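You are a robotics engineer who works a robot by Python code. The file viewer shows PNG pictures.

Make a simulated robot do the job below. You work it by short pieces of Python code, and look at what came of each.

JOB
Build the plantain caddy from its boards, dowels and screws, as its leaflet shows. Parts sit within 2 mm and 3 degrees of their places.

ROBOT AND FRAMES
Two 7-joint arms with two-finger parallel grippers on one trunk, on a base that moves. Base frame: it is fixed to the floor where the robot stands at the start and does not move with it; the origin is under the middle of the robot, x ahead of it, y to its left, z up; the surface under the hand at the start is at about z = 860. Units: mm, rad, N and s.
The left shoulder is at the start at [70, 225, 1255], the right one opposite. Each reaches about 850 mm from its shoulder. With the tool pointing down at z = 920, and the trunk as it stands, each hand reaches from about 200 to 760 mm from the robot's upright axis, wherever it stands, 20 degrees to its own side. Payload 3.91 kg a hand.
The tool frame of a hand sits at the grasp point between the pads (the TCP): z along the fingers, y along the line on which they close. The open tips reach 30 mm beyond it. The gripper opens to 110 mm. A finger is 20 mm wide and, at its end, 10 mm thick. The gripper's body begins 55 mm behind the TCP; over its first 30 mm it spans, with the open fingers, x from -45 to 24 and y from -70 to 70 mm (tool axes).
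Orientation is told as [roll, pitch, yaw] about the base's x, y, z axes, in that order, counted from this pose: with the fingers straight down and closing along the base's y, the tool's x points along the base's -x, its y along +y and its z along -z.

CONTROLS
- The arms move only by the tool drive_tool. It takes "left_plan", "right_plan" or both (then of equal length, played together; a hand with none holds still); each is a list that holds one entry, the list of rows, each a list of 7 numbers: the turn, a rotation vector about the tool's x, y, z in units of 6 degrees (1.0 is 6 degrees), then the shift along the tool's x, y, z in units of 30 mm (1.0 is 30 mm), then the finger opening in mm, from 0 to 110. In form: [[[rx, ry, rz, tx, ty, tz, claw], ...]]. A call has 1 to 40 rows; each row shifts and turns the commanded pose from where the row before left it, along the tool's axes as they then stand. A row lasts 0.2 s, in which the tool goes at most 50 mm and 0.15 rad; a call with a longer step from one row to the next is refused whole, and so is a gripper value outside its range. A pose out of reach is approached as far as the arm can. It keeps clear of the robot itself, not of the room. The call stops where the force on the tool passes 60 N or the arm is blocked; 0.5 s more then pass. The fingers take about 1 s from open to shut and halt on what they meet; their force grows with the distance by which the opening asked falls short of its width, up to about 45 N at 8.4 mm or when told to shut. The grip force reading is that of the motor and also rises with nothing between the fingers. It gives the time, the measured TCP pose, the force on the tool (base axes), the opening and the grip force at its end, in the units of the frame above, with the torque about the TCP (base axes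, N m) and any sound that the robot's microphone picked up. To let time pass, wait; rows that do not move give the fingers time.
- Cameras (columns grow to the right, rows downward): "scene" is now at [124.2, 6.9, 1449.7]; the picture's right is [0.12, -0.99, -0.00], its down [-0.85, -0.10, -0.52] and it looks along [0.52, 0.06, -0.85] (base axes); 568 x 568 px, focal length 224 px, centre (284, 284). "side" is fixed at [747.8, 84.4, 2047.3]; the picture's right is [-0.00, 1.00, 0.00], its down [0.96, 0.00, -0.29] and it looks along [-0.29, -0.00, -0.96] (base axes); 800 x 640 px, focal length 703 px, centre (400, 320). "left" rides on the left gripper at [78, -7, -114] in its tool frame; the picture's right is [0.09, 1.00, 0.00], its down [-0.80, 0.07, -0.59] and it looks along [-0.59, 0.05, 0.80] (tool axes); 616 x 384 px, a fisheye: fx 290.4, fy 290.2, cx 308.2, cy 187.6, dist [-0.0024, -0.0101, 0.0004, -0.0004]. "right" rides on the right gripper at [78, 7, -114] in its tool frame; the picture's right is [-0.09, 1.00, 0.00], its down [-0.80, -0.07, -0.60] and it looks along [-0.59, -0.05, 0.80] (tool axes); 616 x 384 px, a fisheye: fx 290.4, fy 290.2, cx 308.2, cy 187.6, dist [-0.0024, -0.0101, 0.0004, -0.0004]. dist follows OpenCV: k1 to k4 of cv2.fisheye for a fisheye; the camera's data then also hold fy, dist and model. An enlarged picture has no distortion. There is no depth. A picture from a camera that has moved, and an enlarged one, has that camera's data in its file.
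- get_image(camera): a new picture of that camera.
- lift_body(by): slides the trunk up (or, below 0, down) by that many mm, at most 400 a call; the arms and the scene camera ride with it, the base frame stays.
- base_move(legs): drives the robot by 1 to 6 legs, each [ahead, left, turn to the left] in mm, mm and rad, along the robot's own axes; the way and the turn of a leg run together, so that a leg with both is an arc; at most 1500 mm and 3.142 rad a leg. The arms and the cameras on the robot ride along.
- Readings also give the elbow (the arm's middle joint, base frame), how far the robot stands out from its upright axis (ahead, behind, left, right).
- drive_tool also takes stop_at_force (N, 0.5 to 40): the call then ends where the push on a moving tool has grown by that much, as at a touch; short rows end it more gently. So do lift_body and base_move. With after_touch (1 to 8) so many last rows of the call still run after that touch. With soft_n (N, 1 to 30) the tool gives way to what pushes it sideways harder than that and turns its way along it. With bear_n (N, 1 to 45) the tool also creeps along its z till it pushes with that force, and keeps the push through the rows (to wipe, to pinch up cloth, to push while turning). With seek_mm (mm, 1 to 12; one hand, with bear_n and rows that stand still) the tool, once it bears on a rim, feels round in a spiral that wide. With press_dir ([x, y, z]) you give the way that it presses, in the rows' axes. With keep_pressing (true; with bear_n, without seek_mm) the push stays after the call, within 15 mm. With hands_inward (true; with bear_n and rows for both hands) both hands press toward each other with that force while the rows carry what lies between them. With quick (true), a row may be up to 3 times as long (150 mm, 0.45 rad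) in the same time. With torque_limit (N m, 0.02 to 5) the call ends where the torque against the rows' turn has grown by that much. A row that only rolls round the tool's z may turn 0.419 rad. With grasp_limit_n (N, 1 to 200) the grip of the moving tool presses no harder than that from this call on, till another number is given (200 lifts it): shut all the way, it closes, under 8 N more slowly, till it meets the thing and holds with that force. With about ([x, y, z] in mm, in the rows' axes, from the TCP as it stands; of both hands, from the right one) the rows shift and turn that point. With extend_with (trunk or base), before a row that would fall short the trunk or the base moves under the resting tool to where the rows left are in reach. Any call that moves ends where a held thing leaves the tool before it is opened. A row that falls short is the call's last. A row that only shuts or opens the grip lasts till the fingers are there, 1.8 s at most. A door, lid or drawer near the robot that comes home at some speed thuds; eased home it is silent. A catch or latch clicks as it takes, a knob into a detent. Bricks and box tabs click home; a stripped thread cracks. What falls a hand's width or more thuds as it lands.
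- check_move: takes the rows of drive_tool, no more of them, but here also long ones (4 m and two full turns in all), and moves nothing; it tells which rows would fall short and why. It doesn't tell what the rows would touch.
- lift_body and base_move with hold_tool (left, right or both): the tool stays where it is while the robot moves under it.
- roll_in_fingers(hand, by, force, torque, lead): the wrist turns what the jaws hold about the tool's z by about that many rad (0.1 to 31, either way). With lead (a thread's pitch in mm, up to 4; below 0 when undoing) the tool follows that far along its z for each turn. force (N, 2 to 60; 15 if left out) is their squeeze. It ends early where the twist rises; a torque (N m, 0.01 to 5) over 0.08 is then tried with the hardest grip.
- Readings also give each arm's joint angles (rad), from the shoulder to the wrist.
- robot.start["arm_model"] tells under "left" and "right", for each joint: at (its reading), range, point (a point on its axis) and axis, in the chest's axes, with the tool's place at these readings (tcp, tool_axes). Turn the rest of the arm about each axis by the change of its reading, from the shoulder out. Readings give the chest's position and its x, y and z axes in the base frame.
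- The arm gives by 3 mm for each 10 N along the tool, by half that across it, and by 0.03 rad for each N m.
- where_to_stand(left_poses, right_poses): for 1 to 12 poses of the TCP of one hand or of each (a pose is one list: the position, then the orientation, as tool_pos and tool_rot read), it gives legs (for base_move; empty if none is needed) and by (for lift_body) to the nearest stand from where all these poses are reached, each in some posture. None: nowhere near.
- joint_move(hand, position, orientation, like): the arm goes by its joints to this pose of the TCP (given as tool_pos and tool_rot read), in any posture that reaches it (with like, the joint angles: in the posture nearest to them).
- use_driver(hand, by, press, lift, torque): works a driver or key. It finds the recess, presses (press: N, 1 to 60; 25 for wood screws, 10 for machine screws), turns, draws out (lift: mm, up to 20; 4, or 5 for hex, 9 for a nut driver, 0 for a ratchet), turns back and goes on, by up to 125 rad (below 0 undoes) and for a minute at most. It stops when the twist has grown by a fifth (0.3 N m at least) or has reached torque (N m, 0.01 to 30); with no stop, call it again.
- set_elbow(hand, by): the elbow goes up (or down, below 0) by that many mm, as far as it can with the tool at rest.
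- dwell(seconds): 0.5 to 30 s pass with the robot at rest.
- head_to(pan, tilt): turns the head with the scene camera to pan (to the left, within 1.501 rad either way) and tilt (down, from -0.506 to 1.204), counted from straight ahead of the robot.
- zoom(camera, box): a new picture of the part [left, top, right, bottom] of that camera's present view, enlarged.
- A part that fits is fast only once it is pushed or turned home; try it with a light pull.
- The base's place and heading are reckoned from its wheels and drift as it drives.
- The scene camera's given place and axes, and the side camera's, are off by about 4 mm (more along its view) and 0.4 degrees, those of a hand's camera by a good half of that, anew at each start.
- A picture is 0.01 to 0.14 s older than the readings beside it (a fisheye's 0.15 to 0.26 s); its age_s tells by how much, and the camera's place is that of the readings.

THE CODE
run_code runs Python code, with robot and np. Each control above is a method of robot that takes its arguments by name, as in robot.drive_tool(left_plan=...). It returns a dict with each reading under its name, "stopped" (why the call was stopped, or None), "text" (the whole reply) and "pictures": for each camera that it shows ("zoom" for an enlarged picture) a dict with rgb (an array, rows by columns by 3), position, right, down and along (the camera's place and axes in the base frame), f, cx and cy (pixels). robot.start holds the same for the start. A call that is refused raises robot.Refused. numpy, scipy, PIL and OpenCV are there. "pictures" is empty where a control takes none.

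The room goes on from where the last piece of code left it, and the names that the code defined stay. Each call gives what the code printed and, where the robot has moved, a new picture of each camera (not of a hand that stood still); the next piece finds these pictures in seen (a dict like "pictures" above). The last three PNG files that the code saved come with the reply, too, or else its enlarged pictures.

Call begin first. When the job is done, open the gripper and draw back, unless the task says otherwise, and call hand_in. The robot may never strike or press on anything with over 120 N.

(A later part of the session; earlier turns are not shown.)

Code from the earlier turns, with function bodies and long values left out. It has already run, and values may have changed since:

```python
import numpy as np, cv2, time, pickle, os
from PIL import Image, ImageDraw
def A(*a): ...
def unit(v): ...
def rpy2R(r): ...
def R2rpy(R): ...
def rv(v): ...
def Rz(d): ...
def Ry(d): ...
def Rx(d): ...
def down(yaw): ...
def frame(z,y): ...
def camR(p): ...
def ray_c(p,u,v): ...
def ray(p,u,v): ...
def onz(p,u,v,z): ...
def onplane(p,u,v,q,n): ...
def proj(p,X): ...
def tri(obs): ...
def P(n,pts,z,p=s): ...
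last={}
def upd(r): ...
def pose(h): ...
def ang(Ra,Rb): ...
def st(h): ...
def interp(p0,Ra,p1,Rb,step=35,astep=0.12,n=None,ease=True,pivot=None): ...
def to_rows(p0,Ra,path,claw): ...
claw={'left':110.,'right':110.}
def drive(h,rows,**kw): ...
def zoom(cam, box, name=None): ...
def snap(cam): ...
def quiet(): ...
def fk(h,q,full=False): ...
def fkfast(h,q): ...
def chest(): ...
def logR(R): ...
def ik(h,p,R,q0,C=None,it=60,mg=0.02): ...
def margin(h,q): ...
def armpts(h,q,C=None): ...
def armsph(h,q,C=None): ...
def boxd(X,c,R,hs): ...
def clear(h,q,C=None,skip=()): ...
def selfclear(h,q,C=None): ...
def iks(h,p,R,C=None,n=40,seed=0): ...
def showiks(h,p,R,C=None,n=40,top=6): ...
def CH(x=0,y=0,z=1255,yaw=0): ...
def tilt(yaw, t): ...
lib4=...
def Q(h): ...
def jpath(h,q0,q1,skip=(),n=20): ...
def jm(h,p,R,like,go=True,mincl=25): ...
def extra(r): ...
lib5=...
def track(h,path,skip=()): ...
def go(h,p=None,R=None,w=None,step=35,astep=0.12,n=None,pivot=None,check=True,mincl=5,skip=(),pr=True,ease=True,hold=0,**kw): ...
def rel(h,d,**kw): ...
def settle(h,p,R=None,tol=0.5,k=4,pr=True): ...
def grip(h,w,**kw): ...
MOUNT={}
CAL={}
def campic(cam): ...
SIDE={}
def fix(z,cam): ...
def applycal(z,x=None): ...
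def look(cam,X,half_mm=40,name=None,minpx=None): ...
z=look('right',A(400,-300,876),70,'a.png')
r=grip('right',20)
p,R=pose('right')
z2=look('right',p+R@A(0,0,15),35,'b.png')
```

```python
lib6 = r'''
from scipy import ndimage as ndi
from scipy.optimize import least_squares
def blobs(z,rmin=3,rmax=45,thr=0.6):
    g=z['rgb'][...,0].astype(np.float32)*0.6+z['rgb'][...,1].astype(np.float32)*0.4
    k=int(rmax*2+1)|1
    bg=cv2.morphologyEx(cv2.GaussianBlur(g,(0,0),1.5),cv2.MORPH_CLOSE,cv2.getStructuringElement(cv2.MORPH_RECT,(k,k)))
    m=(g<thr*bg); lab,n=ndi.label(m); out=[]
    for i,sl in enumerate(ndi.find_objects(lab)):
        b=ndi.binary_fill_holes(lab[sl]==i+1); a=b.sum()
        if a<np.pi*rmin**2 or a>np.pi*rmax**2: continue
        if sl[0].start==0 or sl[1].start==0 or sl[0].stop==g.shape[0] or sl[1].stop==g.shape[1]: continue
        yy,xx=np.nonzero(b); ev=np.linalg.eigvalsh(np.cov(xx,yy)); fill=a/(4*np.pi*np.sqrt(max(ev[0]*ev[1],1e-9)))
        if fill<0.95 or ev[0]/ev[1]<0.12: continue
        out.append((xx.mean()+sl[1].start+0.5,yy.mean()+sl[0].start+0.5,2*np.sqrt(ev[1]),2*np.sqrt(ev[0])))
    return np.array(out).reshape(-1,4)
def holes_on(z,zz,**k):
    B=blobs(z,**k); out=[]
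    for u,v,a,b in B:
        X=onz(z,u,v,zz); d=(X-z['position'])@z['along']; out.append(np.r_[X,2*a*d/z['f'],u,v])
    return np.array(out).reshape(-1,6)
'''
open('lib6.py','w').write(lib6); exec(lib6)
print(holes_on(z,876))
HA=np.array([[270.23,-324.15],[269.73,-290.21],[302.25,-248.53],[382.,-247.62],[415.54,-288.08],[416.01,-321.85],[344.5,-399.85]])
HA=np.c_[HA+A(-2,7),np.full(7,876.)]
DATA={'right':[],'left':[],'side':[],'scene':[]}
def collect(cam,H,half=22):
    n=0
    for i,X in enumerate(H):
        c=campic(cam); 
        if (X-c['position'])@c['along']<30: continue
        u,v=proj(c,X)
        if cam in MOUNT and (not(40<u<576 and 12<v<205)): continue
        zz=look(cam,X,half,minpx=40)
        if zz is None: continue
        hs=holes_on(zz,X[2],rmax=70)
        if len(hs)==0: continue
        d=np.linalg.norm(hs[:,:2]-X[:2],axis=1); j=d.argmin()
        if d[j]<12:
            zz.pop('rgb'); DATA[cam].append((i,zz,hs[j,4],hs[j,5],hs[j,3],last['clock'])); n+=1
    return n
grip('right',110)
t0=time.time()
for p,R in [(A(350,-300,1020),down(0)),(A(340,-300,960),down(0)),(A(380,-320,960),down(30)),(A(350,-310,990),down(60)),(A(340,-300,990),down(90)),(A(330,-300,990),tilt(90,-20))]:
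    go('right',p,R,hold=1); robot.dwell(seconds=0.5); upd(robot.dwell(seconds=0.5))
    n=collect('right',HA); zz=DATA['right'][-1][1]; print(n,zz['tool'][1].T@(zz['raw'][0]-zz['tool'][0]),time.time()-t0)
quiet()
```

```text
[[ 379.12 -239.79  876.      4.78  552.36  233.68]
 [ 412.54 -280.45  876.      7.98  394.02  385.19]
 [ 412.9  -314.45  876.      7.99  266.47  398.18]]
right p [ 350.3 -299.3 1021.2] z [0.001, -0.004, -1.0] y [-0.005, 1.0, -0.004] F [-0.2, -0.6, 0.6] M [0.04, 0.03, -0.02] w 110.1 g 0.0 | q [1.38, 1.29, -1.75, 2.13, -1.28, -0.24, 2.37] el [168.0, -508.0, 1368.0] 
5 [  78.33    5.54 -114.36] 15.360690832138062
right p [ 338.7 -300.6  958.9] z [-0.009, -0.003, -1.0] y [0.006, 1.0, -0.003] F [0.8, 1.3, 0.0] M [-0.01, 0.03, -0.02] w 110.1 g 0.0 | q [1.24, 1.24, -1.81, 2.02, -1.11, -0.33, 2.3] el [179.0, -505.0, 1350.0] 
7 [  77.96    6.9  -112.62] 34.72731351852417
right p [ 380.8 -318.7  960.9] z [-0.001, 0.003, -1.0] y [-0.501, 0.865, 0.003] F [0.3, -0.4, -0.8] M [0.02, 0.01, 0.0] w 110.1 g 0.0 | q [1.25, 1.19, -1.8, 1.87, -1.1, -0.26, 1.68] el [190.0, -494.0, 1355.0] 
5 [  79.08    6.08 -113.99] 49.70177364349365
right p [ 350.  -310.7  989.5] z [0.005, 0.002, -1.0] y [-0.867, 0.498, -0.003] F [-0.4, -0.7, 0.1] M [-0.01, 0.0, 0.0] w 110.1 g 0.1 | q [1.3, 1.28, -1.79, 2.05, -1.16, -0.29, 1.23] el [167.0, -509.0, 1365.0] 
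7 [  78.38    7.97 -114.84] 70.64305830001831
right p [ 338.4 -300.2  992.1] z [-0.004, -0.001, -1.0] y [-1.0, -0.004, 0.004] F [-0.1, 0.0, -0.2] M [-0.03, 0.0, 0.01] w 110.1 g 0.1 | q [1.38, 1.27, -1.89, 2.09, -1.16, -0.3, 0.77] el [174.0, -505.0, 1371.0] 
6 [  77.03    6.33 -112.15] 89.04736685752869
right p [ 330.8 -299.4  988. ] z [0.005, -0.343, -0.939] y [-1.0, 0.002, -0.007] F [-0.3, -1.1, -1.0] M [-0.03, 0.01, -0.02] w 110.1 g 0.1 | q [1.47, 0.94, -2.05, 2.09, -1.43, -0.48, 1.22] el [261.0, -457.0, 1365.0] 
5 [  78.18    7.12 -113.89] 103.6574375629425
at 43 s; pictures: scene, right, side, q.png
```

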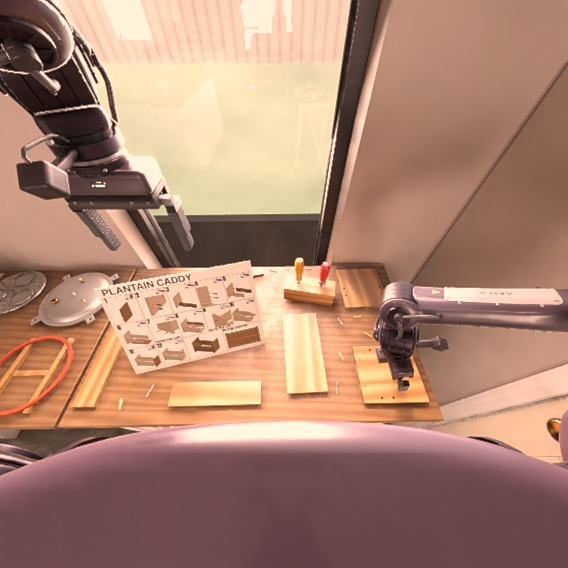

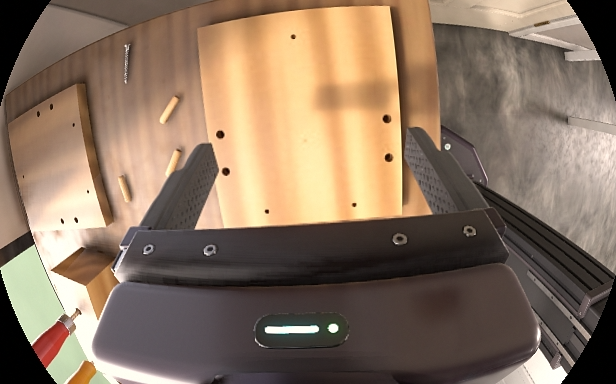

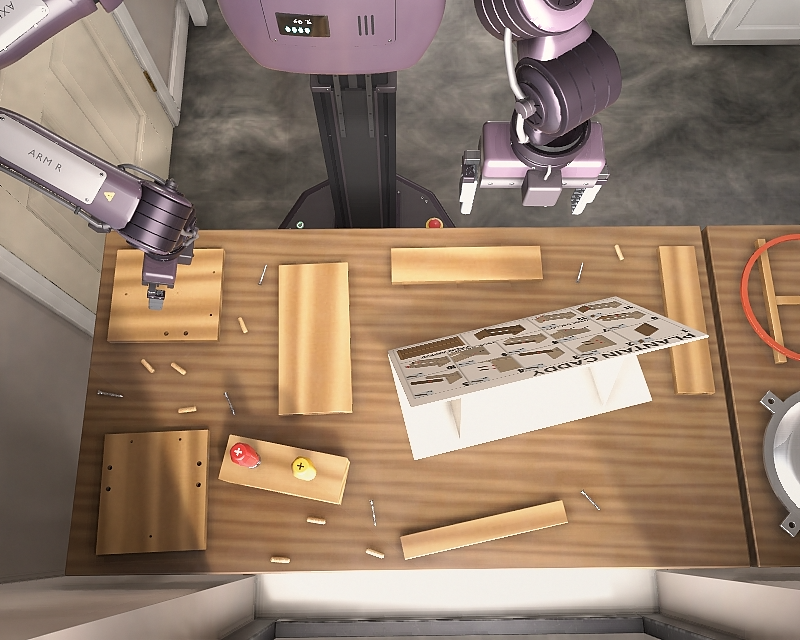

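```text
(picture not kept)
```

```python
def collect(cam,H,half=110):
    n=0; c=campic(cam)
    if cam in MOUNT:
        zz=fix(zoom(cam,[148,0,468,220]),cam)
    else: zz=look(cam,H.mean(0),half)
    hs=holes_on(zz,H[0,2],rmin=2,rmax=30); zz.pop('rgb')
    for i,X in enumerate(H):
        if len(hs)==0: break
        d=np.linalg.norm(hs[:,:2]-X[:2],axis=1); j=d.argmin()
        if d[j]<12: DATA[cam].append((i,zz,hs[j,4],hs[j,5],hs[j,3],last['clock'])); n+=1
    return n
for p,R in [(A(340,-300,970),down(135)),(A(330,-300,980),down(180)),(A(330,-310,1010),down(225)),(A(340,-300,980),down(150)),(A(340,-300,980),tilt(90,20)),(A(350,-300,990),down(20)),(A(350,-290,980),tilt(0,-20)),(A(360,-300,1000),tilt(0,15)),(A(350,-300,940),down(-20))]:
    try: go('right',p,R,hold=1,pr=False)
    except RuntimeError as e: print(e); continue
    upd(robot.dwell(seconds=0.6))
    n=collect('right',HA); zz=DATA['right'][-1][1]; print(n,zz['tool'][1].T@(zz['raw'][0]-zz['tool'][0]))
def ba(D,mode,H0):
    def cam_of(zz,x):
        if mode=='cam': return applycal(zz,x)
        p,R=zz['tool']; M=R@rv(x[3:])@MOUNT[zz['cam']][1]; c=dict(zz); c.update(position=p+R@(MOUNT[zz['cam']][0]+x[:3]),right=M[:,0],down=M[:,1],along=M[:,2]); return c
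    def f(x):
        H=x[6:].reshape(-1,3); out=[]
        for i,zz,u,v,_,_ in D:
            c=cam_of(zz,x[:6]); d=(H[i]-c['position'])@c['along']; out+=list((proj(c,H[i])-[u,v])*d/c['f'])
        return np.array(out)
    s=least_squares(f,np.r_[np.zeros(6),H0.ravel()],loss='soft_l1',f_scale=0.5,x_scale=np.r_[1,1,1,.003,.003,.003,np.ones(H0.size)])
    print(mode,'rms',np.sqrt(np.mean(s.fun**2)),'mount',s.x[:3],np.degrees(s.x[3:6])); print(s.x[6:].reshape(-1,3)); return s
s1=ba(DATA['right'],'cam',HA); s2=ba(DATA['right'],'tool',HA); quiet()
```

```text
7 [  78.42    7.72 -114.46]
7 [  78.15    6.62 -113.22]
7 [  76.22    6.29 -113.79]
7 [  78.39    8.78 -113.47]
6 [  76.16    7.52 -113.27]
7 [  77.45    5.82 -112.89]
5 [  77.64    6.32 -114.49]
5 [  79.85    7.16 -113.74]
6 [  79.35    8.02 -115.15]
cam rms 0.6266866081195386 mount [-0.21 -2.5  -2.17] [-0.41  0.65  0.12]
[[ 265.21 -318.73  875.6 ]
 [ 264.84 -284.57  875.63]
 [ 297.59 -243.03  875.16]
 [ 378.19 -242.37  875.  ]
 [ 411.82 -283.39  874.83]
 [ 412.22 -317.61  874.65]
 [ 339.14 -396.01  875.34]]
tool rms 0.559061086203536 mount [-0.56 -1.24  0.62] [ 0.13  0.37 -0.22]
[[ 265.68 -318.95  873.15]
 [ 265.32 -284.67  873.48]
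 [ 297.92 -242.88  873.79]
 [ 378.57 -241.55  873.67]
 [ 412.63 -282.39  873.46]
 [ 413.22 -316.72  873.31]
 [ 340.73 -395.24  874.02]]
at 70 s; pictures: scene, right, side, q.png
```

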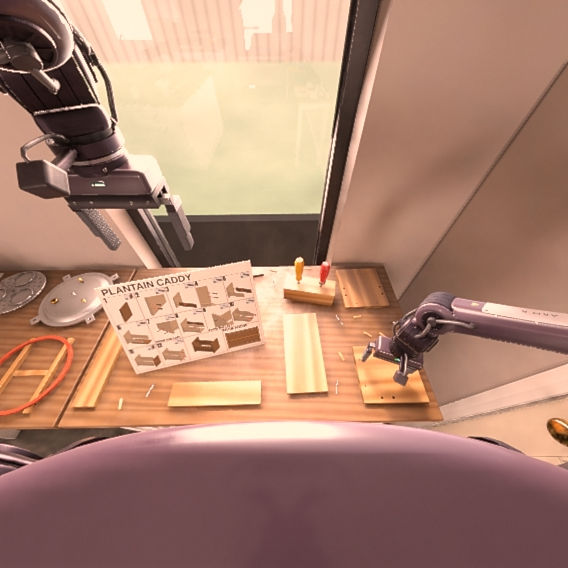

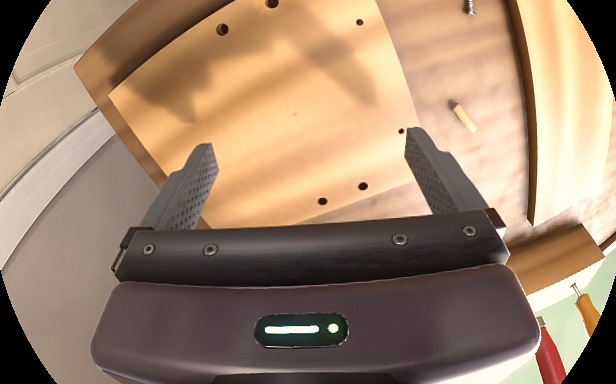

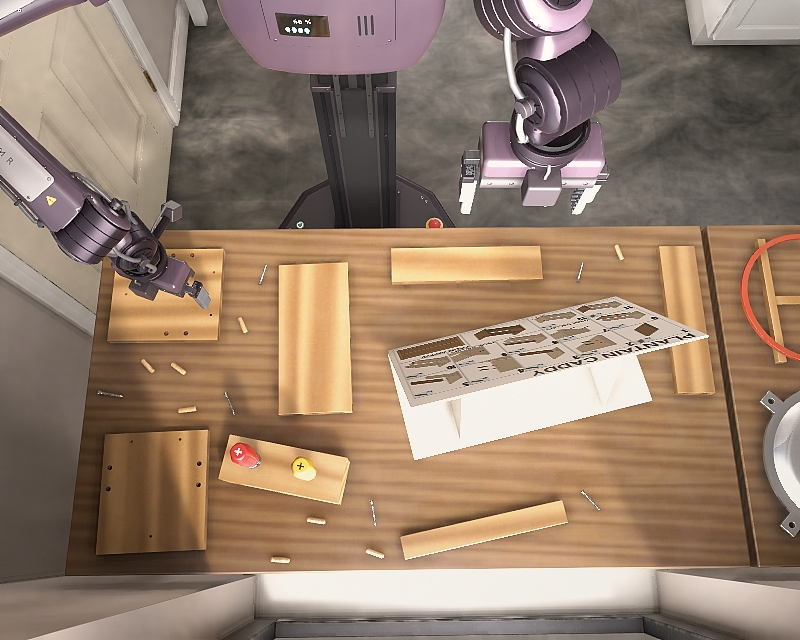

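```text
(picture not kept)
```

```python
def views(D):
    V={}
    for d in D: V.setdefault(d[5],[]).append(d)
    return list(V.values())
def ba2(D,H0,fixH=False,sp=0.5,sr=0.003):
    V=views(D); cam=D[0][1]['cam']; nH=H0.size
    def unpack(x): return x[:6],x[6:12],x[12:12+nH].reshape(-1,3),x[12+nH:].reshape(-1,6)
    def f(x,det=False):
        m,mn,H,T=unpack(x); out=[]; Ri=[];Rt=[];Rc=[]
        if fixH: out+=list((H-H0).ravel()/0.15)
        for v,t in zip(V,T):
            p0,Ra=v[0][1]['tool']; p=p0+t[:3]; R=rv(t[3:])@Ra
            M=R@rv(m[3:])@MOUNT[cam][1]; o=p+R@(MOUNT[cam][0]+m[:3])
            for i,zz,u,vv,_,_ in v:
                c=(H[i]-o)@M; e=(A(zz['cx']+zz['f']*c[0]/c[2],zz['cy']+zz['f']*c[1]/c[2])-[u,vv])*c[2]/zz['f']; out+=list(e/0.08); Ri.append(e)
            out+=list(t[:3]/sp)+list(t[3:]/sr); Rt.append(t)
            Mn=R@rv(mn[3:])@MOUNT[cam][1]; on=p+R@(MOUNT[cam][0]+mn[:3]); ro,rM=v[0][1]['raw']
            e=np.r_[ro-on,logR(rM@Mn.T)]; out+=list(e[:3]/sp)+list(e[3:]/sr); Rc.append(e)
        return (np.array(Ri),np.array(Rt),np.array(Rc)) if det else np.array(out)
    x0=np.r_[np.zeros(12),H0.ravel(),np.zeros(6*len(V))]
    sc=np.r_[np.tile([1,1,1,.003,.003,.003],2),np.ones(nH),np.tile([1,1,1,.003,.003,.003],len(V))]
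    s=least_squares(f,x0,x_scale=sc); m,mn,H,T=unpack(s.x); Ri,Rt,Rc=f(s.x,True)
    print('img rms',Ri.std(),'\ntrue mount',MOUNT[cam][0]+m[:3],np.degrees(m[3:]),'\nnominal',MOUNT[cam][0]+mn[:3],np.degrees(mn[3:]))
    print('tool noise',Rt.std(0)*[1,1,1,1e3,1e3,1e3],'cam noise',Rc.std(0)*[1,1,1,1e3,1e3,1e3]); print(H)
    return m,mn,H,Rt,Rc
m,mn,H,Rt,Rc=ba2(DATA['right'],HA)
print(np.c_[Rt*[1,1,1,1e3,1e3,1e3],Rc*[1,1,1,1e3,1e3,1e3]])
print([ (i,np.round(np.mean([d[4] for d in DATA['right'] if d[0]==i]),2)) for i in range(7)])
quiet()
```

```text
img rms 0.044920114560105764 
true mount [  79.38    5.92 -114.54] [0.05 0.36 0.03] 
nominal [  78.04    6.95 -113.76] [ 0.07  0.17 -0.01]
tool noise [0.6  0.55 0.57 1.11 1.1  1.08] cam noise [0.47 0.46 0.51 1.1  1.66 0.77]
[[ 265.61 -318.78  874.17]
 [ 265.25 -284.51  874.29]
 [ 298.02 -242.86  874.34]
 [ 378.68 -241.97  874.37]
 [ 412.44 -282.95  874.27]
 [ 412.83 -317.24  874.23]
 [ 340.01 -395.63  874.42]]
[[-0.14 -0.61  0.29  0.56  1.24  0.6  -0.28 -0.69  0.22 -1.22  1.53 -0.75]
 [-0.38 -0.19 -0.06 -1.25 -0.26  1.43  0.48  0.11 -1.04  0.15 -0.06 -0.27]
 [-0.03 -0.4  -0.33 -0.02 -1.14 -0.34 -0.3  -0.89  0.64 -2.69  1.45  0.67]
 [-0.81  0.05  0.63 -1.37  1.11  0.32 -0.39  0.02  0.31  0.19  1.21 -0.29]
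 [ 0.2   0.42 -1.22 -0.85  0.85 -0.47  0.35  0.48 -0.46  0.48 -1.45  0.61]
 [-0.65 -0.35  0.58 -0.72  2.08  2.18  0.12  0.19 -0.45  0.08 -0.47 -0.37]
 [ 0.11 -0.02  0.19  1.36  0.37 -2.17 -0.3  -0.53  0.62 -0.51  3.4   0.75]
 [-0.52  0.28 -0.34 -1.21  0.46 -0.25  0.57 -0.07 -0.17  0.3   0.53  1.64]
 [-0.47 -0.45  0.    0.21 -1.71  0.64 -1.05 -0.38 -0.08 -1.4   2.25  0.43]
 [ 0.1  -0.95  0.42  2.2   1.   -0.26 -0.81 -0.55 -0.54 -0.5   1.87 -0.24]
 [-0.32  1.24 -0.34 -0.09  0.21  0.04 -0.28  0.69  0.52 -0.45  0.14 -0.09]
 [ 1.28 -0.61 -0.79 -0.28 -1.72 -1.26 -0.12 -0.37  0.03  1.85  3.3  -0.2 ]
 [ 0.22 -0.41 -0.2   1.36  1.41 -1.62  0.2  -0.08  0.7   0.23  0.39 -0.96]
 [-1.56 -0.01  0.09 -1.57 -0.04  0.27 -0.18  0.12 -0.56 -0.5  -2.65  0.58]
 [ 0.1   0.67  1.15 -1.23 -0.55 -0.57 -0.93  0.6   0.33 -2.28  2.88 -1.56]]
[(0, np.float64(8.76)), (1, np.float64(8.56)), (2, np.float64(4.74)), (3, np.float64(4.59)), (4, np.float64(8.45)), (5, np.float64(8.51)), (6, np.float64(4.98))]
at 70 s; pictures: q.png
```

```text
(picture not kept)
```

```python
lib7 = r'''
def fix(z,cam):
    z=dict(z); z['cam']=cam; z['raw']=(np.array(z['position']),camR(z))
    if cam in MOUNT: z['tool']=pose(cam)
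    return applycal(z)
def applycal(z):
    cam=z['cam']; z=dict(z)
    if cam in TRUE:
        p,R=z['tool']; ro,rM=z['raw']; R2=rM@NOM[cam][1].T
        Rf=R@rv(0.5*logR(R.T@R2)); pf=0.5*(p+ro-Rf@NOM[cam][0]); z['fused']=(pf,Rf)
        M=Rf@TRUE[cam][1]; z.update(position=pf+Rf@TRUE[cam][0],right=M[:,0],down=M[:,1],along=M[:,2])
    elif cam in CAL:
        x=CAL[cam]; M=z['raw'][1]@rv(x[3:]); z.update(position=z['raw'][0]+z['raw'][1]@x[:3],right=M[:,0],down=M[:,1],along=M[:,2])
    return z
def intool(z):
    c=dict(z); M=TRUE[z['cam']][1]; c.update(position=TRUE[z['cam']][0],right=M[:,0],down=M[:,1],along=M[:,2]); return c
def setcam(z,o,M):
    c=dict(z); c.update(position=np.array(o),right=M[:,0],down=M[:,1],along=M[:,2]); return c
'''
open('lib7.py','w').write(lib7); exec(lib7)
TRUE={'right':(MOUNT['right'][0]+m[:3],rv(m[3:])@MOUNT['right'][1])}
NOM={'right':(MOUNT['right'][0]+mn[:3],rv(mn[3:])@MOUNT['right'][1])}
HAe=H.copy()
c=intool(z2)
for u,v in [(221,192),(195,193),(160,197),(133,240),(122,310),(76,323),(55,400),(35,460),(2,590),(398,178),(425,174),(465,174),(495,230),(503,285),(545,288),(570,390),(582,420),(615,540),(181,590),(442,575),(165,330)]:
    print((u,v),onplane(c,u,v,A(10,0,0),A(1,0,0)))
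print('park right'); _=showiks('right',A(130,-480,980),down(0))
for yw in (-90,0,90):
    print('left',yw); _=showiks('left',A(330,-270,1000),down(yw),top=3)
quiet()
```

```text
(221, 192) [ 10.   -11.52  30.96]
(195, 193) [ 10.   -14.82  31.28]
(160, 197) [ 10.   -19.23  30.95]
(133, 240) [ 10.   -21.4   19.95]
(122, 310) [ 10.   -20.77   3.87]
(76, 323) [ 10.   -25.52   1.88]
(55, 400) [ 10.   -25.44 -12.47]
(35, 460) [ 10.   -25.74 -22.03]
(2, 590) [ 10.   -25.4  -39.25]
(398, 178) [10.   10.62 30.85]
(425, 174) [10.   14.01 31.36]
(465, 174) [10.   18.87 30.44]
(495, 230) [10.   20.81 15.34]
(503, 285) [10.   20.22  2.98]
(545, 288) [10.   24.46  1.71]
(570, 390) [ 10.    24.01 -17.05]
(582, 420) [ 10.    24.3  -21.84]
(615, 540) [ 10.    24.15 -38.1 ]
(181, 590) [ 10.   -10.62 -40.62]
(442, 575) [ 10.    10.13 -40.84]
(165, 330) [ 10.   -15.62  -0.93]
park right
  q [1.6, 0.39, 2.17, 2.12, 1.02, -0.28, 2.29] mg 0.39 el [341.0, -353.0, 1392.0] (98, 'wallR16') 186
  q [1.31, 2.2, -2.08, 2.14, -0.87, -0.22, 1.38] mg 0.36 el [-91.0, -476.0, 1427.0] (98, 'wallR16') 261
  q [0.59, 2.07, -1.7, 2.16, -0.48, -0.12, 1.56] mg 0.35 el [-3.0, -497.0, 1497.0] (93, 'wallR5') 282
  q [0.27, 2.06, -1.5, 2.17, -0.34, -0.09, 1.64] mg 0.34 el [37.0, -498.0, 1515.0] (92, 'wallR5') 283
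  q [2.03, 0.67, 2.23, 2.16, 0.57, -0.14, 2.08] mg 0.34 el [276.0, -424.0, 1484.0] (98, 'wallR16') 220
  q [1.6, 2.32, -2.17, 2.12, -1.07, -0.31, 1.29] mg 0.24 el [-123.0, -454.0, 1378.0] (98, 'wallR16') 243
left -90
  none
left 0
  none
left 90
  none
at 70 s; pictures: q.png
```

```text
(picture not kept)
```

```python
TRUE['right']=(TRUE['right'][0]+A(0,0.4,0),TRUE['right'][1])
def touch(h,d,dist,f=4,sp=1.0,**kw):
    p,R=pose(h); t=R.T@unit(d)*sp/30; n=int(np.ceil(dist/sp))
    while n>0:
        r=drive(h,[[0,0,0]+[float(x) for x in t]+[claw[h]]]*min(n,40),stop_at_force=f,**kw); n-=40
        if r['stopped']: break
    return r
def force(h,t=0.6):
    upd(robot.dwell(seconds=t)); return np.array(last[h+'_force']),np.array(last[h+'_moment'])
go('right',A(340,-310,925),down(0),w=0,hold=2)
r=touch('right',[0,0,-1],25); st('right'); print(force('right')); st('right')
rel('right',[0,0,25])
go('right',A(345,-190,925),down(0),pr=False); go('right',A(345,-190,903),down(0))
r=touch('right',[0,0,-1],20); st('right'); print(force('right')); st('right')
rel('right',[0,0,40])
quiet()
```

```text
right p [ 339.8 -310.   926. ] z [-0.002, 0.0, -1.0] y [0.005, 1.0, 0.0] F [-0.7, -0.1, 0.4] M [-0.02, -0.01, -0.01] w 0.4 g 25.6 | q [1.37, 1.18, -2.09, 1.94, -0.92, -0.31, 2.25] el [198.0, -494.0, 1358.0] 
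  >> stopped in row 23 (right hand): the force on the tool changed by as much as was asked; the commanded pose now lies on the row's line, as far along as the tool got
right p [ 341.  -310.6  905.8] z [-0.002, 0.0, -1.0] y [0.005, 1.0, 0.0] F [-0.5, -0.4, -0.1] M [-0.01, 0.01, -0.02] w 0.4 g 25.3 | q [1.35, 1.14, -2.13, 1.89, -0.86, -0.31, 2.24] el [207.0, -489.0, 1352.0] | STOP stopped in row 23 (right hand): the force on the tool changed by as much as was asked; the commanded pose now lies on the row's line, as far along as the tool got
(array([ 0.1, -1.8,  1.7]), array([ 0.  , -0.03,  0.04]))
right p [ 340.7 -310.3  905.5] z [-0.002, -0.001, -1.0] y [0.008, 1.0, -0.001] F [0.1, -1.8, 1.7] M [0.0, -0.03, 0.04] w 0.4 g 25.3 | q [1.35, 1.13, -2.13, 1.89, -0.86, -0.31, 2.24] el [207.0, -489.0, 1352.0] 
right p [ 340.6 -309.6  930.5] z [-0.002, -0.001, -1.0] y [0.008, 1.0, -0.001] F [-0.1, -0.2, 0.4] M [0.02, 0.05, 0.0] w 0.4 g 25.3 | q [1.4, 1.18, -2.1, 1.96, -0.93, -0.3, 2.26] el [195.0, -496.0, 1362.0] 
right p [ 345.9 -189.1  902.7] z [0.002, -0.002, -1.0] y [-0.004, 1.0, -0.002] F [0.3, 0.3, -0.7] M [-0.01, -0.02, -0.01] w 0.4 g 25.6 | q [1.3, 0.8, -2.05, 1.9, -0.96, -0.39, 2.59] el [282.0, -427.0, 1320.0] 
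  >> stopped in row 15 (right hand): the force on the tool changed by as much as was asked; the commanded pose now lies on the row's line, as far along as the tool got
right p [ 344.6 -190.5  889.7] z [-0.001, 0.001, -1.0] y [-0.004, 1.0, 0.001] F [-0.5, -0.9, -0.1] M [0.02, 0.0, -0.01] w 0.4 g 25.4 | q [1.27, 0.79, -2.06, 1.87, -0.94, -0.4, 2.57] el [280.0, -425.0, 1314.0] | STOP stopped in row 15 (right hand): the force on the tool changed by as much as was asked; the commanded pose now lies on the row's line, as far along as the tool got
(array([-0.6, -0.4,  0.3]), array([-0.01,  0.01,  0.  ]))
right p [ 344.4 -190.6  889.8] z [-0.001, 0.001, -1.0] y [-0.004, 1.0, 0.001] F [-0.6, -0.4, 0.3] M [-0.01, 0.01, 0.0] w 0.4 g 25.6 | q [1.27, 0.79, -2.06, 1.87, -0.94, -0.4, 2.57] el [280.0, -425.0, 1314.0] 
right p [ 345.6 -189.9  929.9] z [0.001, 0.001, -1.0] y [-0.004, 1.0, 0.001] F [0.1, 0.3, 0.4] M [0.01, 0.03, 0.01] w 0.4 g 25.6 | q [1.33, 0.84, -2.01, 1.97, -1.04, -0.38, 2.63] el [275.0, -437.0, 1329.0]
at 85 s; pictures: scene, right, side, q.png
```

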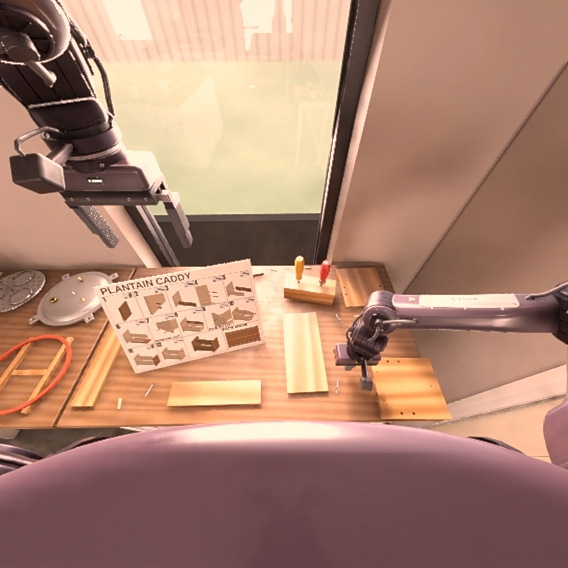

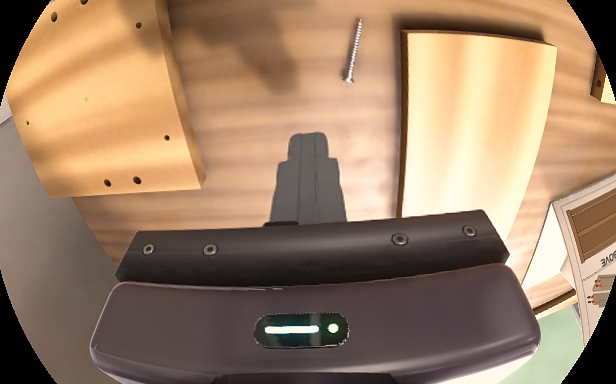

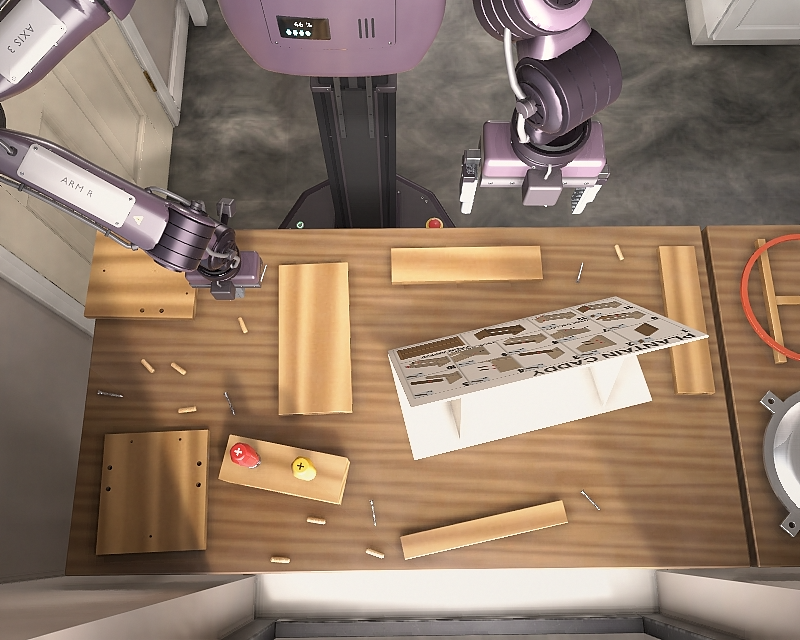

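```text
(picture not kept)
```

```python
go('right',A(330,-330,1000),down(0),w=110,hold=2)
upd(robot.dwell(seconds=0.6))
z=fix(zoom('right',[148,0,468,220],'a.png'),'right'); h1=holes_on(z,876,rmin=2,rmax=30); print(h1)
upd(robot.dwell(seconds=3))
z=fix(zoom('right',[148,0,468,220]),'right'); h2=holes_on(z,876,rmin=2,rmax=30); print(h2)
zs=zoom('side',[60,190,300,400],'b.png')
```

```text
right p [ 329.  -329.9 1000.5] z [-0.002, -0.005, -1.0] y [-0.005, 1.0, -0.005] F [0.4, 0.3, 0.4] M [0.01, -0.02, 0.01] w 109.6 g 0.0 | q [1.54, 1.39, -2.01, 2.14, -1.18, -0.25, 2.26] el [145.0, -518.0, 1375.0] 
[[ 223.21 -326.43  876.     10.53  298.22   86.1 ]
 [ 222.81 -360.49  876.     10.18  220.19   93.85]
 [ 257.11 -285.91  876.      5.32  390.4   172.24]
 [ 294.62 -438.87  876.      5.15  106.84  284.6 ]
 [ 337.25 -287.33  876.      4.54  383.55  338.43]
 [ 369.63 -328.94  876.      7.83  316.99  393.35]
 [ 368.92 -363.07  876.      7.91  264.02  396.3 ]
 [ 510.76 -134.19  876.      9.59  567.64  531.81]
 [ 511.54 -232.52  876.      9.18  445.26  539.11]
 [ 512.8  -474.03  876.      9.13  161.4   555.52]
 [ 513.89 -574.5   876.     10.39   50.02  562.41]]
[[ 223.22 -326.44  876.     10.62  298.07   86.13]
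 [ 222.76 -360.49  876.     10.24  220.01   93.7 ]
 [ 257.08 -285.9   876.      5.3   390.31  172.16]
 [ 294.65 -438.92  876.      5.14  106.62  284.69]
 [ 337.28 -287.31  876.      4.68  383.5   338.5 ]
 [ 369.6  -328.94  876.      7.8   316.91  393.35]
 [ 368.98 -363.04  876.      7.94  263.98  396.42]
 [ 510.64 -134.17  876.      9.66  567.64  531.74]
 [ 511.49 -232.47  876.      9.18  445.26  539.11]
 [ 512.74 -473.92  876.      9.12  161.4   555.52]
 [ 513.83 -574.37  876.     10.39   50.02  562.41]]
at 91 s; pictures: scene, right, side, a.png, b.png
```

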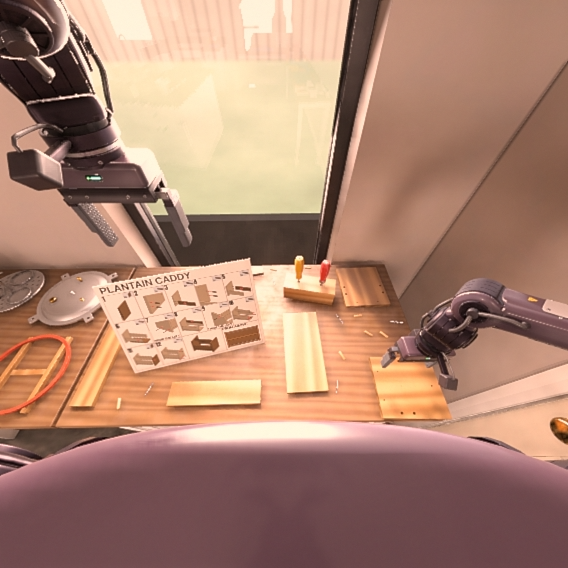

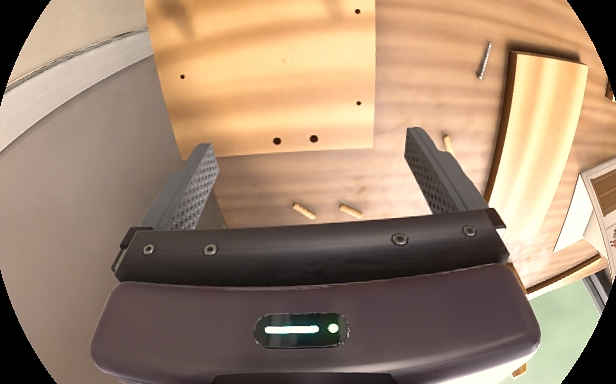

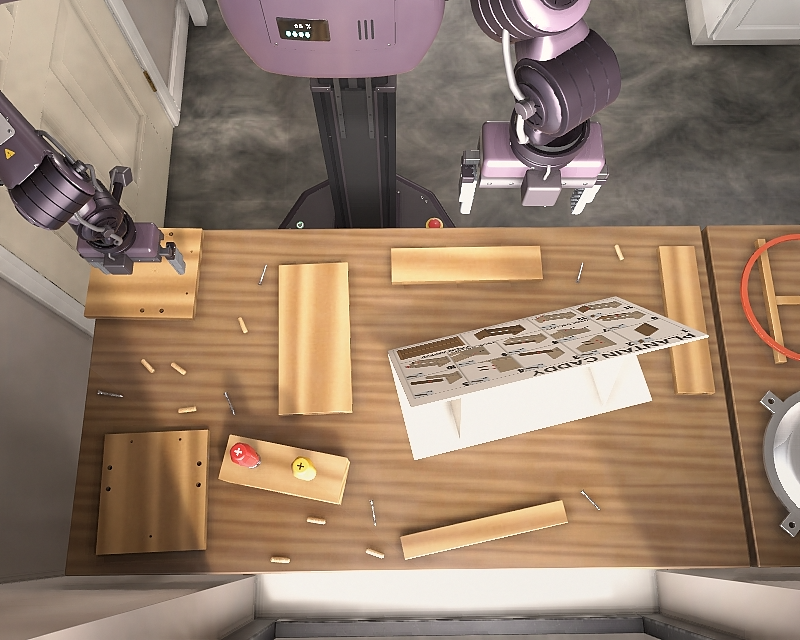

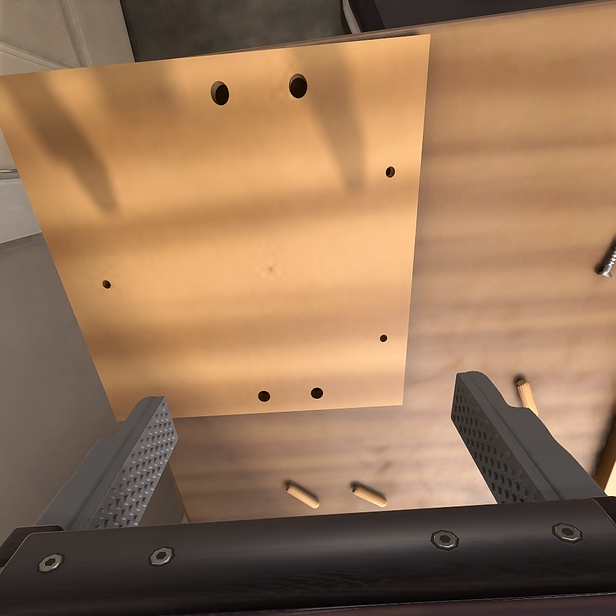

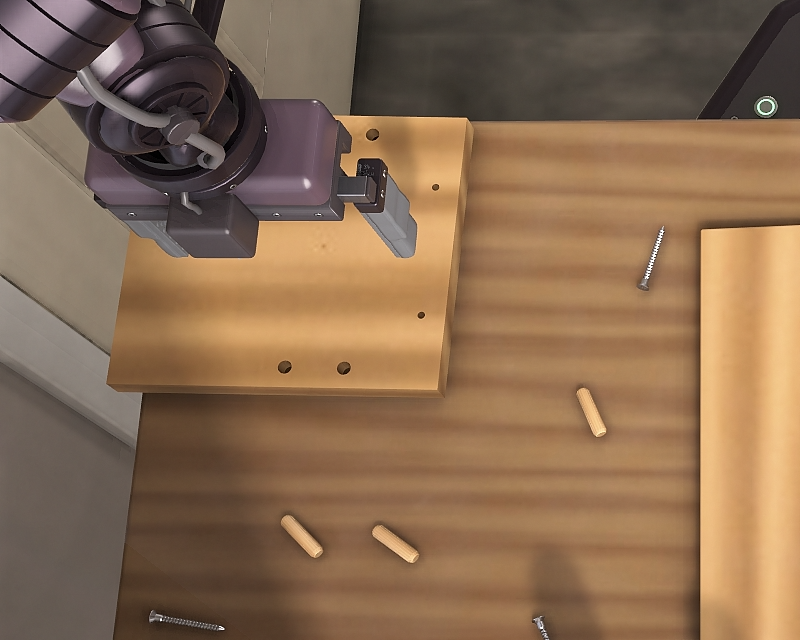

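```python
lib8 = r'''
def fit2d(P,X):
    a=P-P.mean(0); b=X-X.mean(0); t=np.arctan2((a[:,0]*b[:,1]-a[:,1]*b[:,0]).sum(),(a*b).sum())
    R=np.array([[np.cos(t),-np.sin(t)],[np.sin(t),np.cos(t)]]); o=X.mean(0)-R@P.mean(0)
    return o,np.degrees(t),np.abs(P@R.T+o-X).max()
def place(P,o,phi,z): 
    P=np.atleast_2d(P); return np.c_[P[:,:2]@Rz(phi)[:2,:2].T+np.array(o)[:2],np.full(len(P),float(z))]
def findboard(z,o,phi,zz=875.8,idx=range(7),tol=12,**k):
    k.setdefault('rmin',2); k.setdefault('rmax',30)
    hs=holes_on(z,zz,**k); idx=list(idx)
    for t in (tol,4,2):
        X=place(PAT,o,phi,zz); I=[];J=[]
        for i in idx:
            d=np.linalg.norm(hs[:,:2]-X[i,:2],axis=1); j=d.argmin()
            if d[j]<t: I.append(i); J.append(j)
        o,phi,e=fit2d(PAT[I],hs[J,:2])
    print('board',o,round(phi,2),'err %.2f'%e,I); return o,phi
def edge(z,a,b,wid=8,n=25,sign=0):
    # subpixel straight edge near the pixel segment a-b; returns points
    im=cv2.GaussianBlur(z['rgb'].astype(np.float32),(0,0),0.8); a=np.array(a,float); b=np.array(b,float)
    t=unit(b-a); nn=A(-t[1],t[0]); s=np.arange(-wid,wid+.01,0.25); P=[]
    for f in np.linspace(0,1,n):
        c=a+(b-a)*f; pr=0
        for k in (-1.5,0,1.5):
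            q=c+k*t+s[:,None]*nn-0.5
            pr=pr+np.stack([ndi.map_coordinates(im[...,ch],[q[:,1],q[:,0]],order=1,mode='nearest') for ch in range(3)],1)
        g=ndi.gaussian_filter1d(pr,2,axis=0,order=1); g=np.linalg.norm(g,axis=1) if sign==0 else sign*g.sum(1)
        P.append(c+s[g.argmax()]*nn)
    P=np.array(P); best=None
    for i in range(n):
        for j in range(i+max(2,n//4),n):
            t=unit(P[j]-P[i]); d=np.abs((P-P[i])@A(-t[1],t[0])); k=d<0.6
            if best is None or k.sum()>best.sum(): best=k
    P=P[best]; c=P.mean(0); t=np.linalg.svd(P-c)[2][0]
    return np.array([c+t*((a-c)@t),c+t*((b-c)@t)]),best.mean()
def mark(z,pts=(),lines=(),name='a.png',col=(0,255,255),save=True):
    im=Image.fromarray(z['rgb']); d=ImageDraw.Draw(im)
    for X in pts:
        u,v=proj(z,X) if len(X)==3 else X; u-=.5; v-=.5; d.line([u-4,v,u+4,v],fill=col); d.line([u,v-4,u,v+4],fill=col)
    for a,b in lines:
        a=proj(z,a) if len(a)==3 else a; b=proj(z,b) if len(b)==3 else b; d.line([a[0]-.5,a[1]-.5,b[0]-.5,b[1]-.5],fill=col)
    if save: im.save(name)
    return np.array(im)
def sheet(ims,name='a.png',h=None):
    ims=[i['rgb'] if isinstance(i,dict) else i for i in ims]
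    if h: ims=[cv2.resize(i,(int(i.shape[1]*h/i.shape[0]),h),interpolation=cv2.INTER_AREA) for i in ims]
    H=max(i.shape[0] for i in ims); Image.fromarray(np.hstack([np.pad(i,((0,H-i.shape[0]),(0,0),(0,0))) for i in ims])).save(name)
'''
open('lib8.py','w').write(lib8); exec(lib8)
# pattern frame: u from the bottom edge to the top, v = z x u
P0=HAe[:,:2]*0.9936; ud=unit(P0[6]-(P0[2]+P0[3])/2); vd=A(-ud[1],ud[0]); PAT=np.c_[(P0-(P0[2]+P0[3])/2)@ud,(P0-(P0[2]+P0[3])/2)@vd]; print(PAT)
o,phi=findboard(z,A(297,-286.5),-91)
for a,b in [((429,50),(404,395)),((20,73),(420,35)),((185,416),(395,405)),((5,110),(112,405))]:
    L,f=edge(z,a,b); X=np.array([onz(z,*q,875.8) for q in L]); print(f,(X[:,:2]-o)@Rz(phi)[:2,:2])
quiet()
```

```text
[[ 75.09 -73.09]
 [ 41.04 -73.08]
 [  0.01 -40.07]
 [ -0.01  40.07]
 [ 41.07  73.17]
 [ 75.15  73.2 ]
 [152.25  -0.  ]]
board [ 297.16 -286.66] -90.97 err 0.20 [0, 1, 2, 3, 4, 5, 6]
1.0 [[-14.18 -80.64]
 [-14.04  77.96]]
1.0 [[159.03 -85.38]
 [ -9.94 -85.32]]
1.0 [[129.8   85.22]
 [ -9.31  85.31]]
0.72 [[175.86 -73.5 ]
 [176.91  73.4 ]]
at 91 s; pictures: q.png
```

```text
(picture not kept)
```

```python
PAT=np.array([[75,-73],[41,-73],[0,-40],[0,40],[41,73],[75,73],[152,0]],float); ZA=876.1; ZT=860.0
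go('right',A(300,-362,960),down(90),w=96,pr=False)
go('right',A(300,-362,915),down(90))
r=touch('right',[0,0,-1],15); st('right')
def drag(h,p,R,bear=12,step=6,astep=0.04,**kw):
    p0,Ra=pose(h); p=np.r_[np.array(p,float)[:2],p0[2]]
    # keep the tool's present lean: only turn about the vertical
    dy=logR(R@Ra.T)[2]; path=interp(p0,Ra,p,rv([0,0,dy])@Ra,step,astep)
    rows=to_rows(p0,Ra,path,claw[h])
    for i in range(0,len(rows),38):
        r=drive(h,[[0,0,0,0,0,0,claw[h]]]*2+rows[i:i+38],bear_n=bear,**kw); st(h)
        if r['stopped']: break
    return r
r=drag('right',A(318,-330),down(90))
zs=zoom('side',[60,190,300,400],'b.png')
```

```text
right p [ 301.7 -360.1  916. ] z [0.003, -0.001, -1.0] y [-1.0, 0.005, -0.003] F [-1.0, 0.7, 0.4] M [0.0, 0.01, -0.03] w 95.7 g 0.1 | q [1.32, 1.39, -2.09, 1.98, -0.85, -0.33, 0.48] el [139.0, -516.0, 1364.0] 
  >> stopped in row 12 (right hand): the force on the tool changed by as much as was asked; the commanded pose now lies on the row's line, as far along as the tool got
right p [ 302.  -360.8  905.9] z [0.001, -0.001, -1.0] y [-1.0, 0.005, -0.001] F [0.0, 0.1, -0.2] M [-0.02, 0.0, -0.01] w 95.7 g 0.2 | q [1.29, 1.36, -2.1, 1.95, -0.82, -0.33, 0.48] el [141.0, -514.0, 1358.0] | STOP stopped in row 12 (right hand): the force on the tool changed by as much as was asked; the commanded pose now lies on the row's line, as far along as the tool got
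right p [ 316.2 -331.2  906.5] z [0.0, -0.005, -1.0] y [-1.0, -0.007, 0.0] F [-2.6, -4.7, 11.2] M [-0.01, 0.28, 0.14] w 95.7 g 0.1 | q [1.28, 1.26, -2.07, 1.94, -0.86, -0.35, 0.57] el [172.0, -506.0, 1350.0]
at 101 s; pictures: scene, right, side, b.png
```

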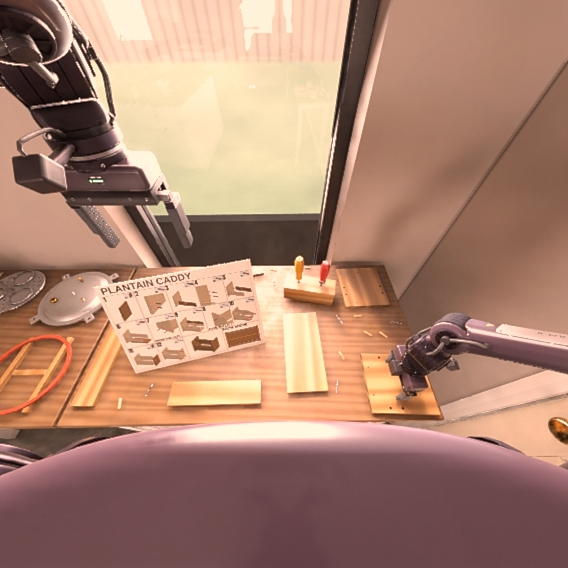

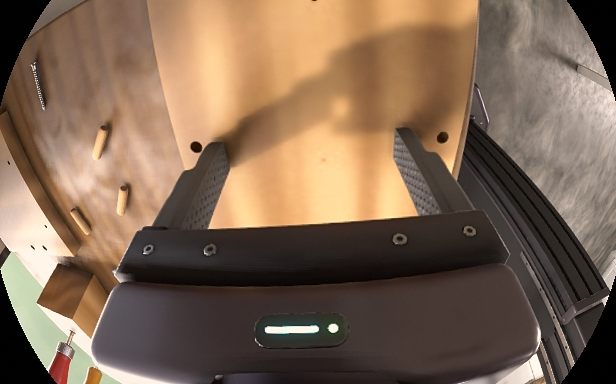

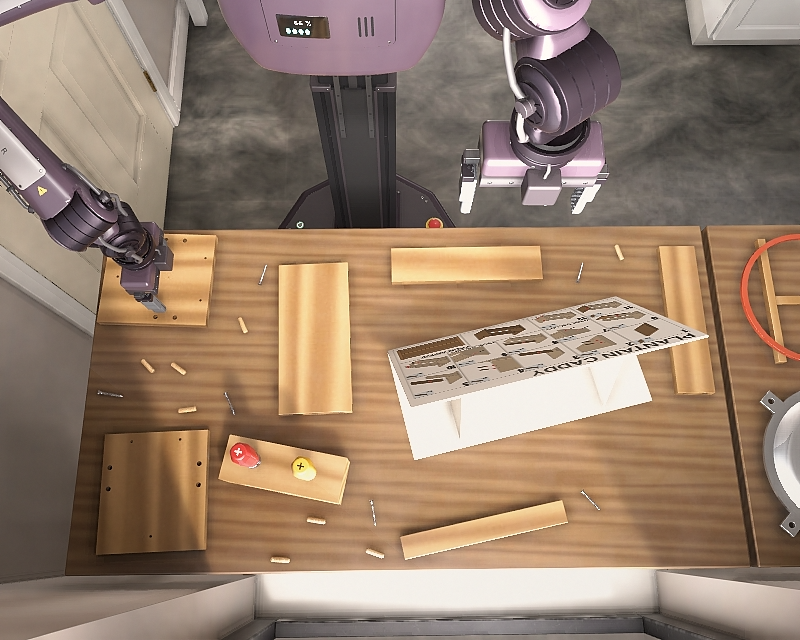

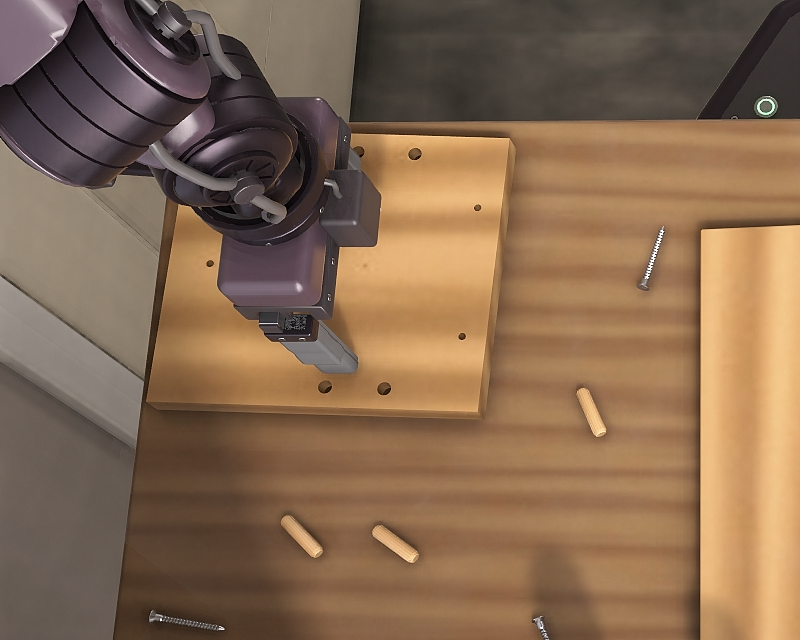

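```python
r=drag('right',A(320,-328),down(0))
r=drag('right',A(330,-290),down(0))
rel('right',[0,0,20],pr=False); go('right',A(330,-290,990),down(0),w=110,hold=2)
upd(robot.dwell(seconds=0.6))
z=fix(zoom('right',[148,0,468,220],'a.png'),'right'); h1=holes_on(z,ZA,rmin=2,rmax=30); print(h1)
```

```text
right p [ 320.5 -327.4  906.2] z [0.002, -0.001, -1.0] y [-0.111, 0.994, -0.001] F [0.6, -0.6, 12.8] M [-0.08, 0.05, 0.22] w 95.8 g 0.1 | q [1.1, 1.27, -1.85, 1.93, -0.91, -0.37, 2.01] el [163.0, -506.0, 1338.0] 
right p [ 320.2 -327.3  905.3] z [0.001, 0.0, -1.0] y [-0.001, 1.0, 0.0] F [-1.7, -1.0, 11.8] M [0.42, -0.03, 0.1] w 95.7 g 0.0 | q [1.09, 1.27, -1.83, 1.93, -0.92, -0.37, 2.12] el [162.0, -507.0, 1334.0] 
right p [ 329.9 -293.   906.7] z [0.0, 0.001, -1.0] y [0.006, 1.0, 0.001] F [-0.2, -5.8, 12.1] M [0.02, 0.04, 0.02] w 95.3 g 0.1 | q [1.08, 1.17, -1.81, 1.93, -0.96, -0.4, 2.23] el [185.0, -491.0, 1322.0] 
right p [ 328.2 -290.8  990.1] z [-0.002, 0.001, -1.0] y [0.0, 1.0, 0.001] F [-0.2, -0.5, 0.2] M [-0.03, 0.01, -0.04] w 110.0 g 0.1 | q [1.2, 1.29, -1.69, 2.14, -1.22, -0.33, 2.37] el [166.0, -506.0, 1354.0] 
[[ 245.84 -270.52  876.1    10.    338.62  151.52]
 [ 243.76 -304.44  876.1     9.52  261.71  154.48]
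 [ 281.46 -231.7   876.1     5.02  421.97  233.65]
 [ 311.6  -385.91  876.1     4.74  134.5   325.  ]
 [ 361.29 -236.79  876.1     4.63  404.14  384.72]
 [ 362.74 -396.44  876.1    23.39  145.9   408.59]
 [ 391.46 -279.9   876.1     7.98  335.14  432.89]
 [ 389.23 -313.77  876.1     7.87  282.93  434.08]
 [ 498.7  -104.53  876.1     9.34  567.47  531.72]
 [ 499.38 -198.7   876.1    22.56  444.88  540.14]
 [ 498.15 -198.63  876.1     9.03  445.12  539.06]
 [ 496.07 -427.84  876.1     8.75  161.19  555.46]
 [ 495.83 -522.25  876.1     9.74   49.93  562.41]]
at 117 s; pictures: scene, right, side, a.png
```

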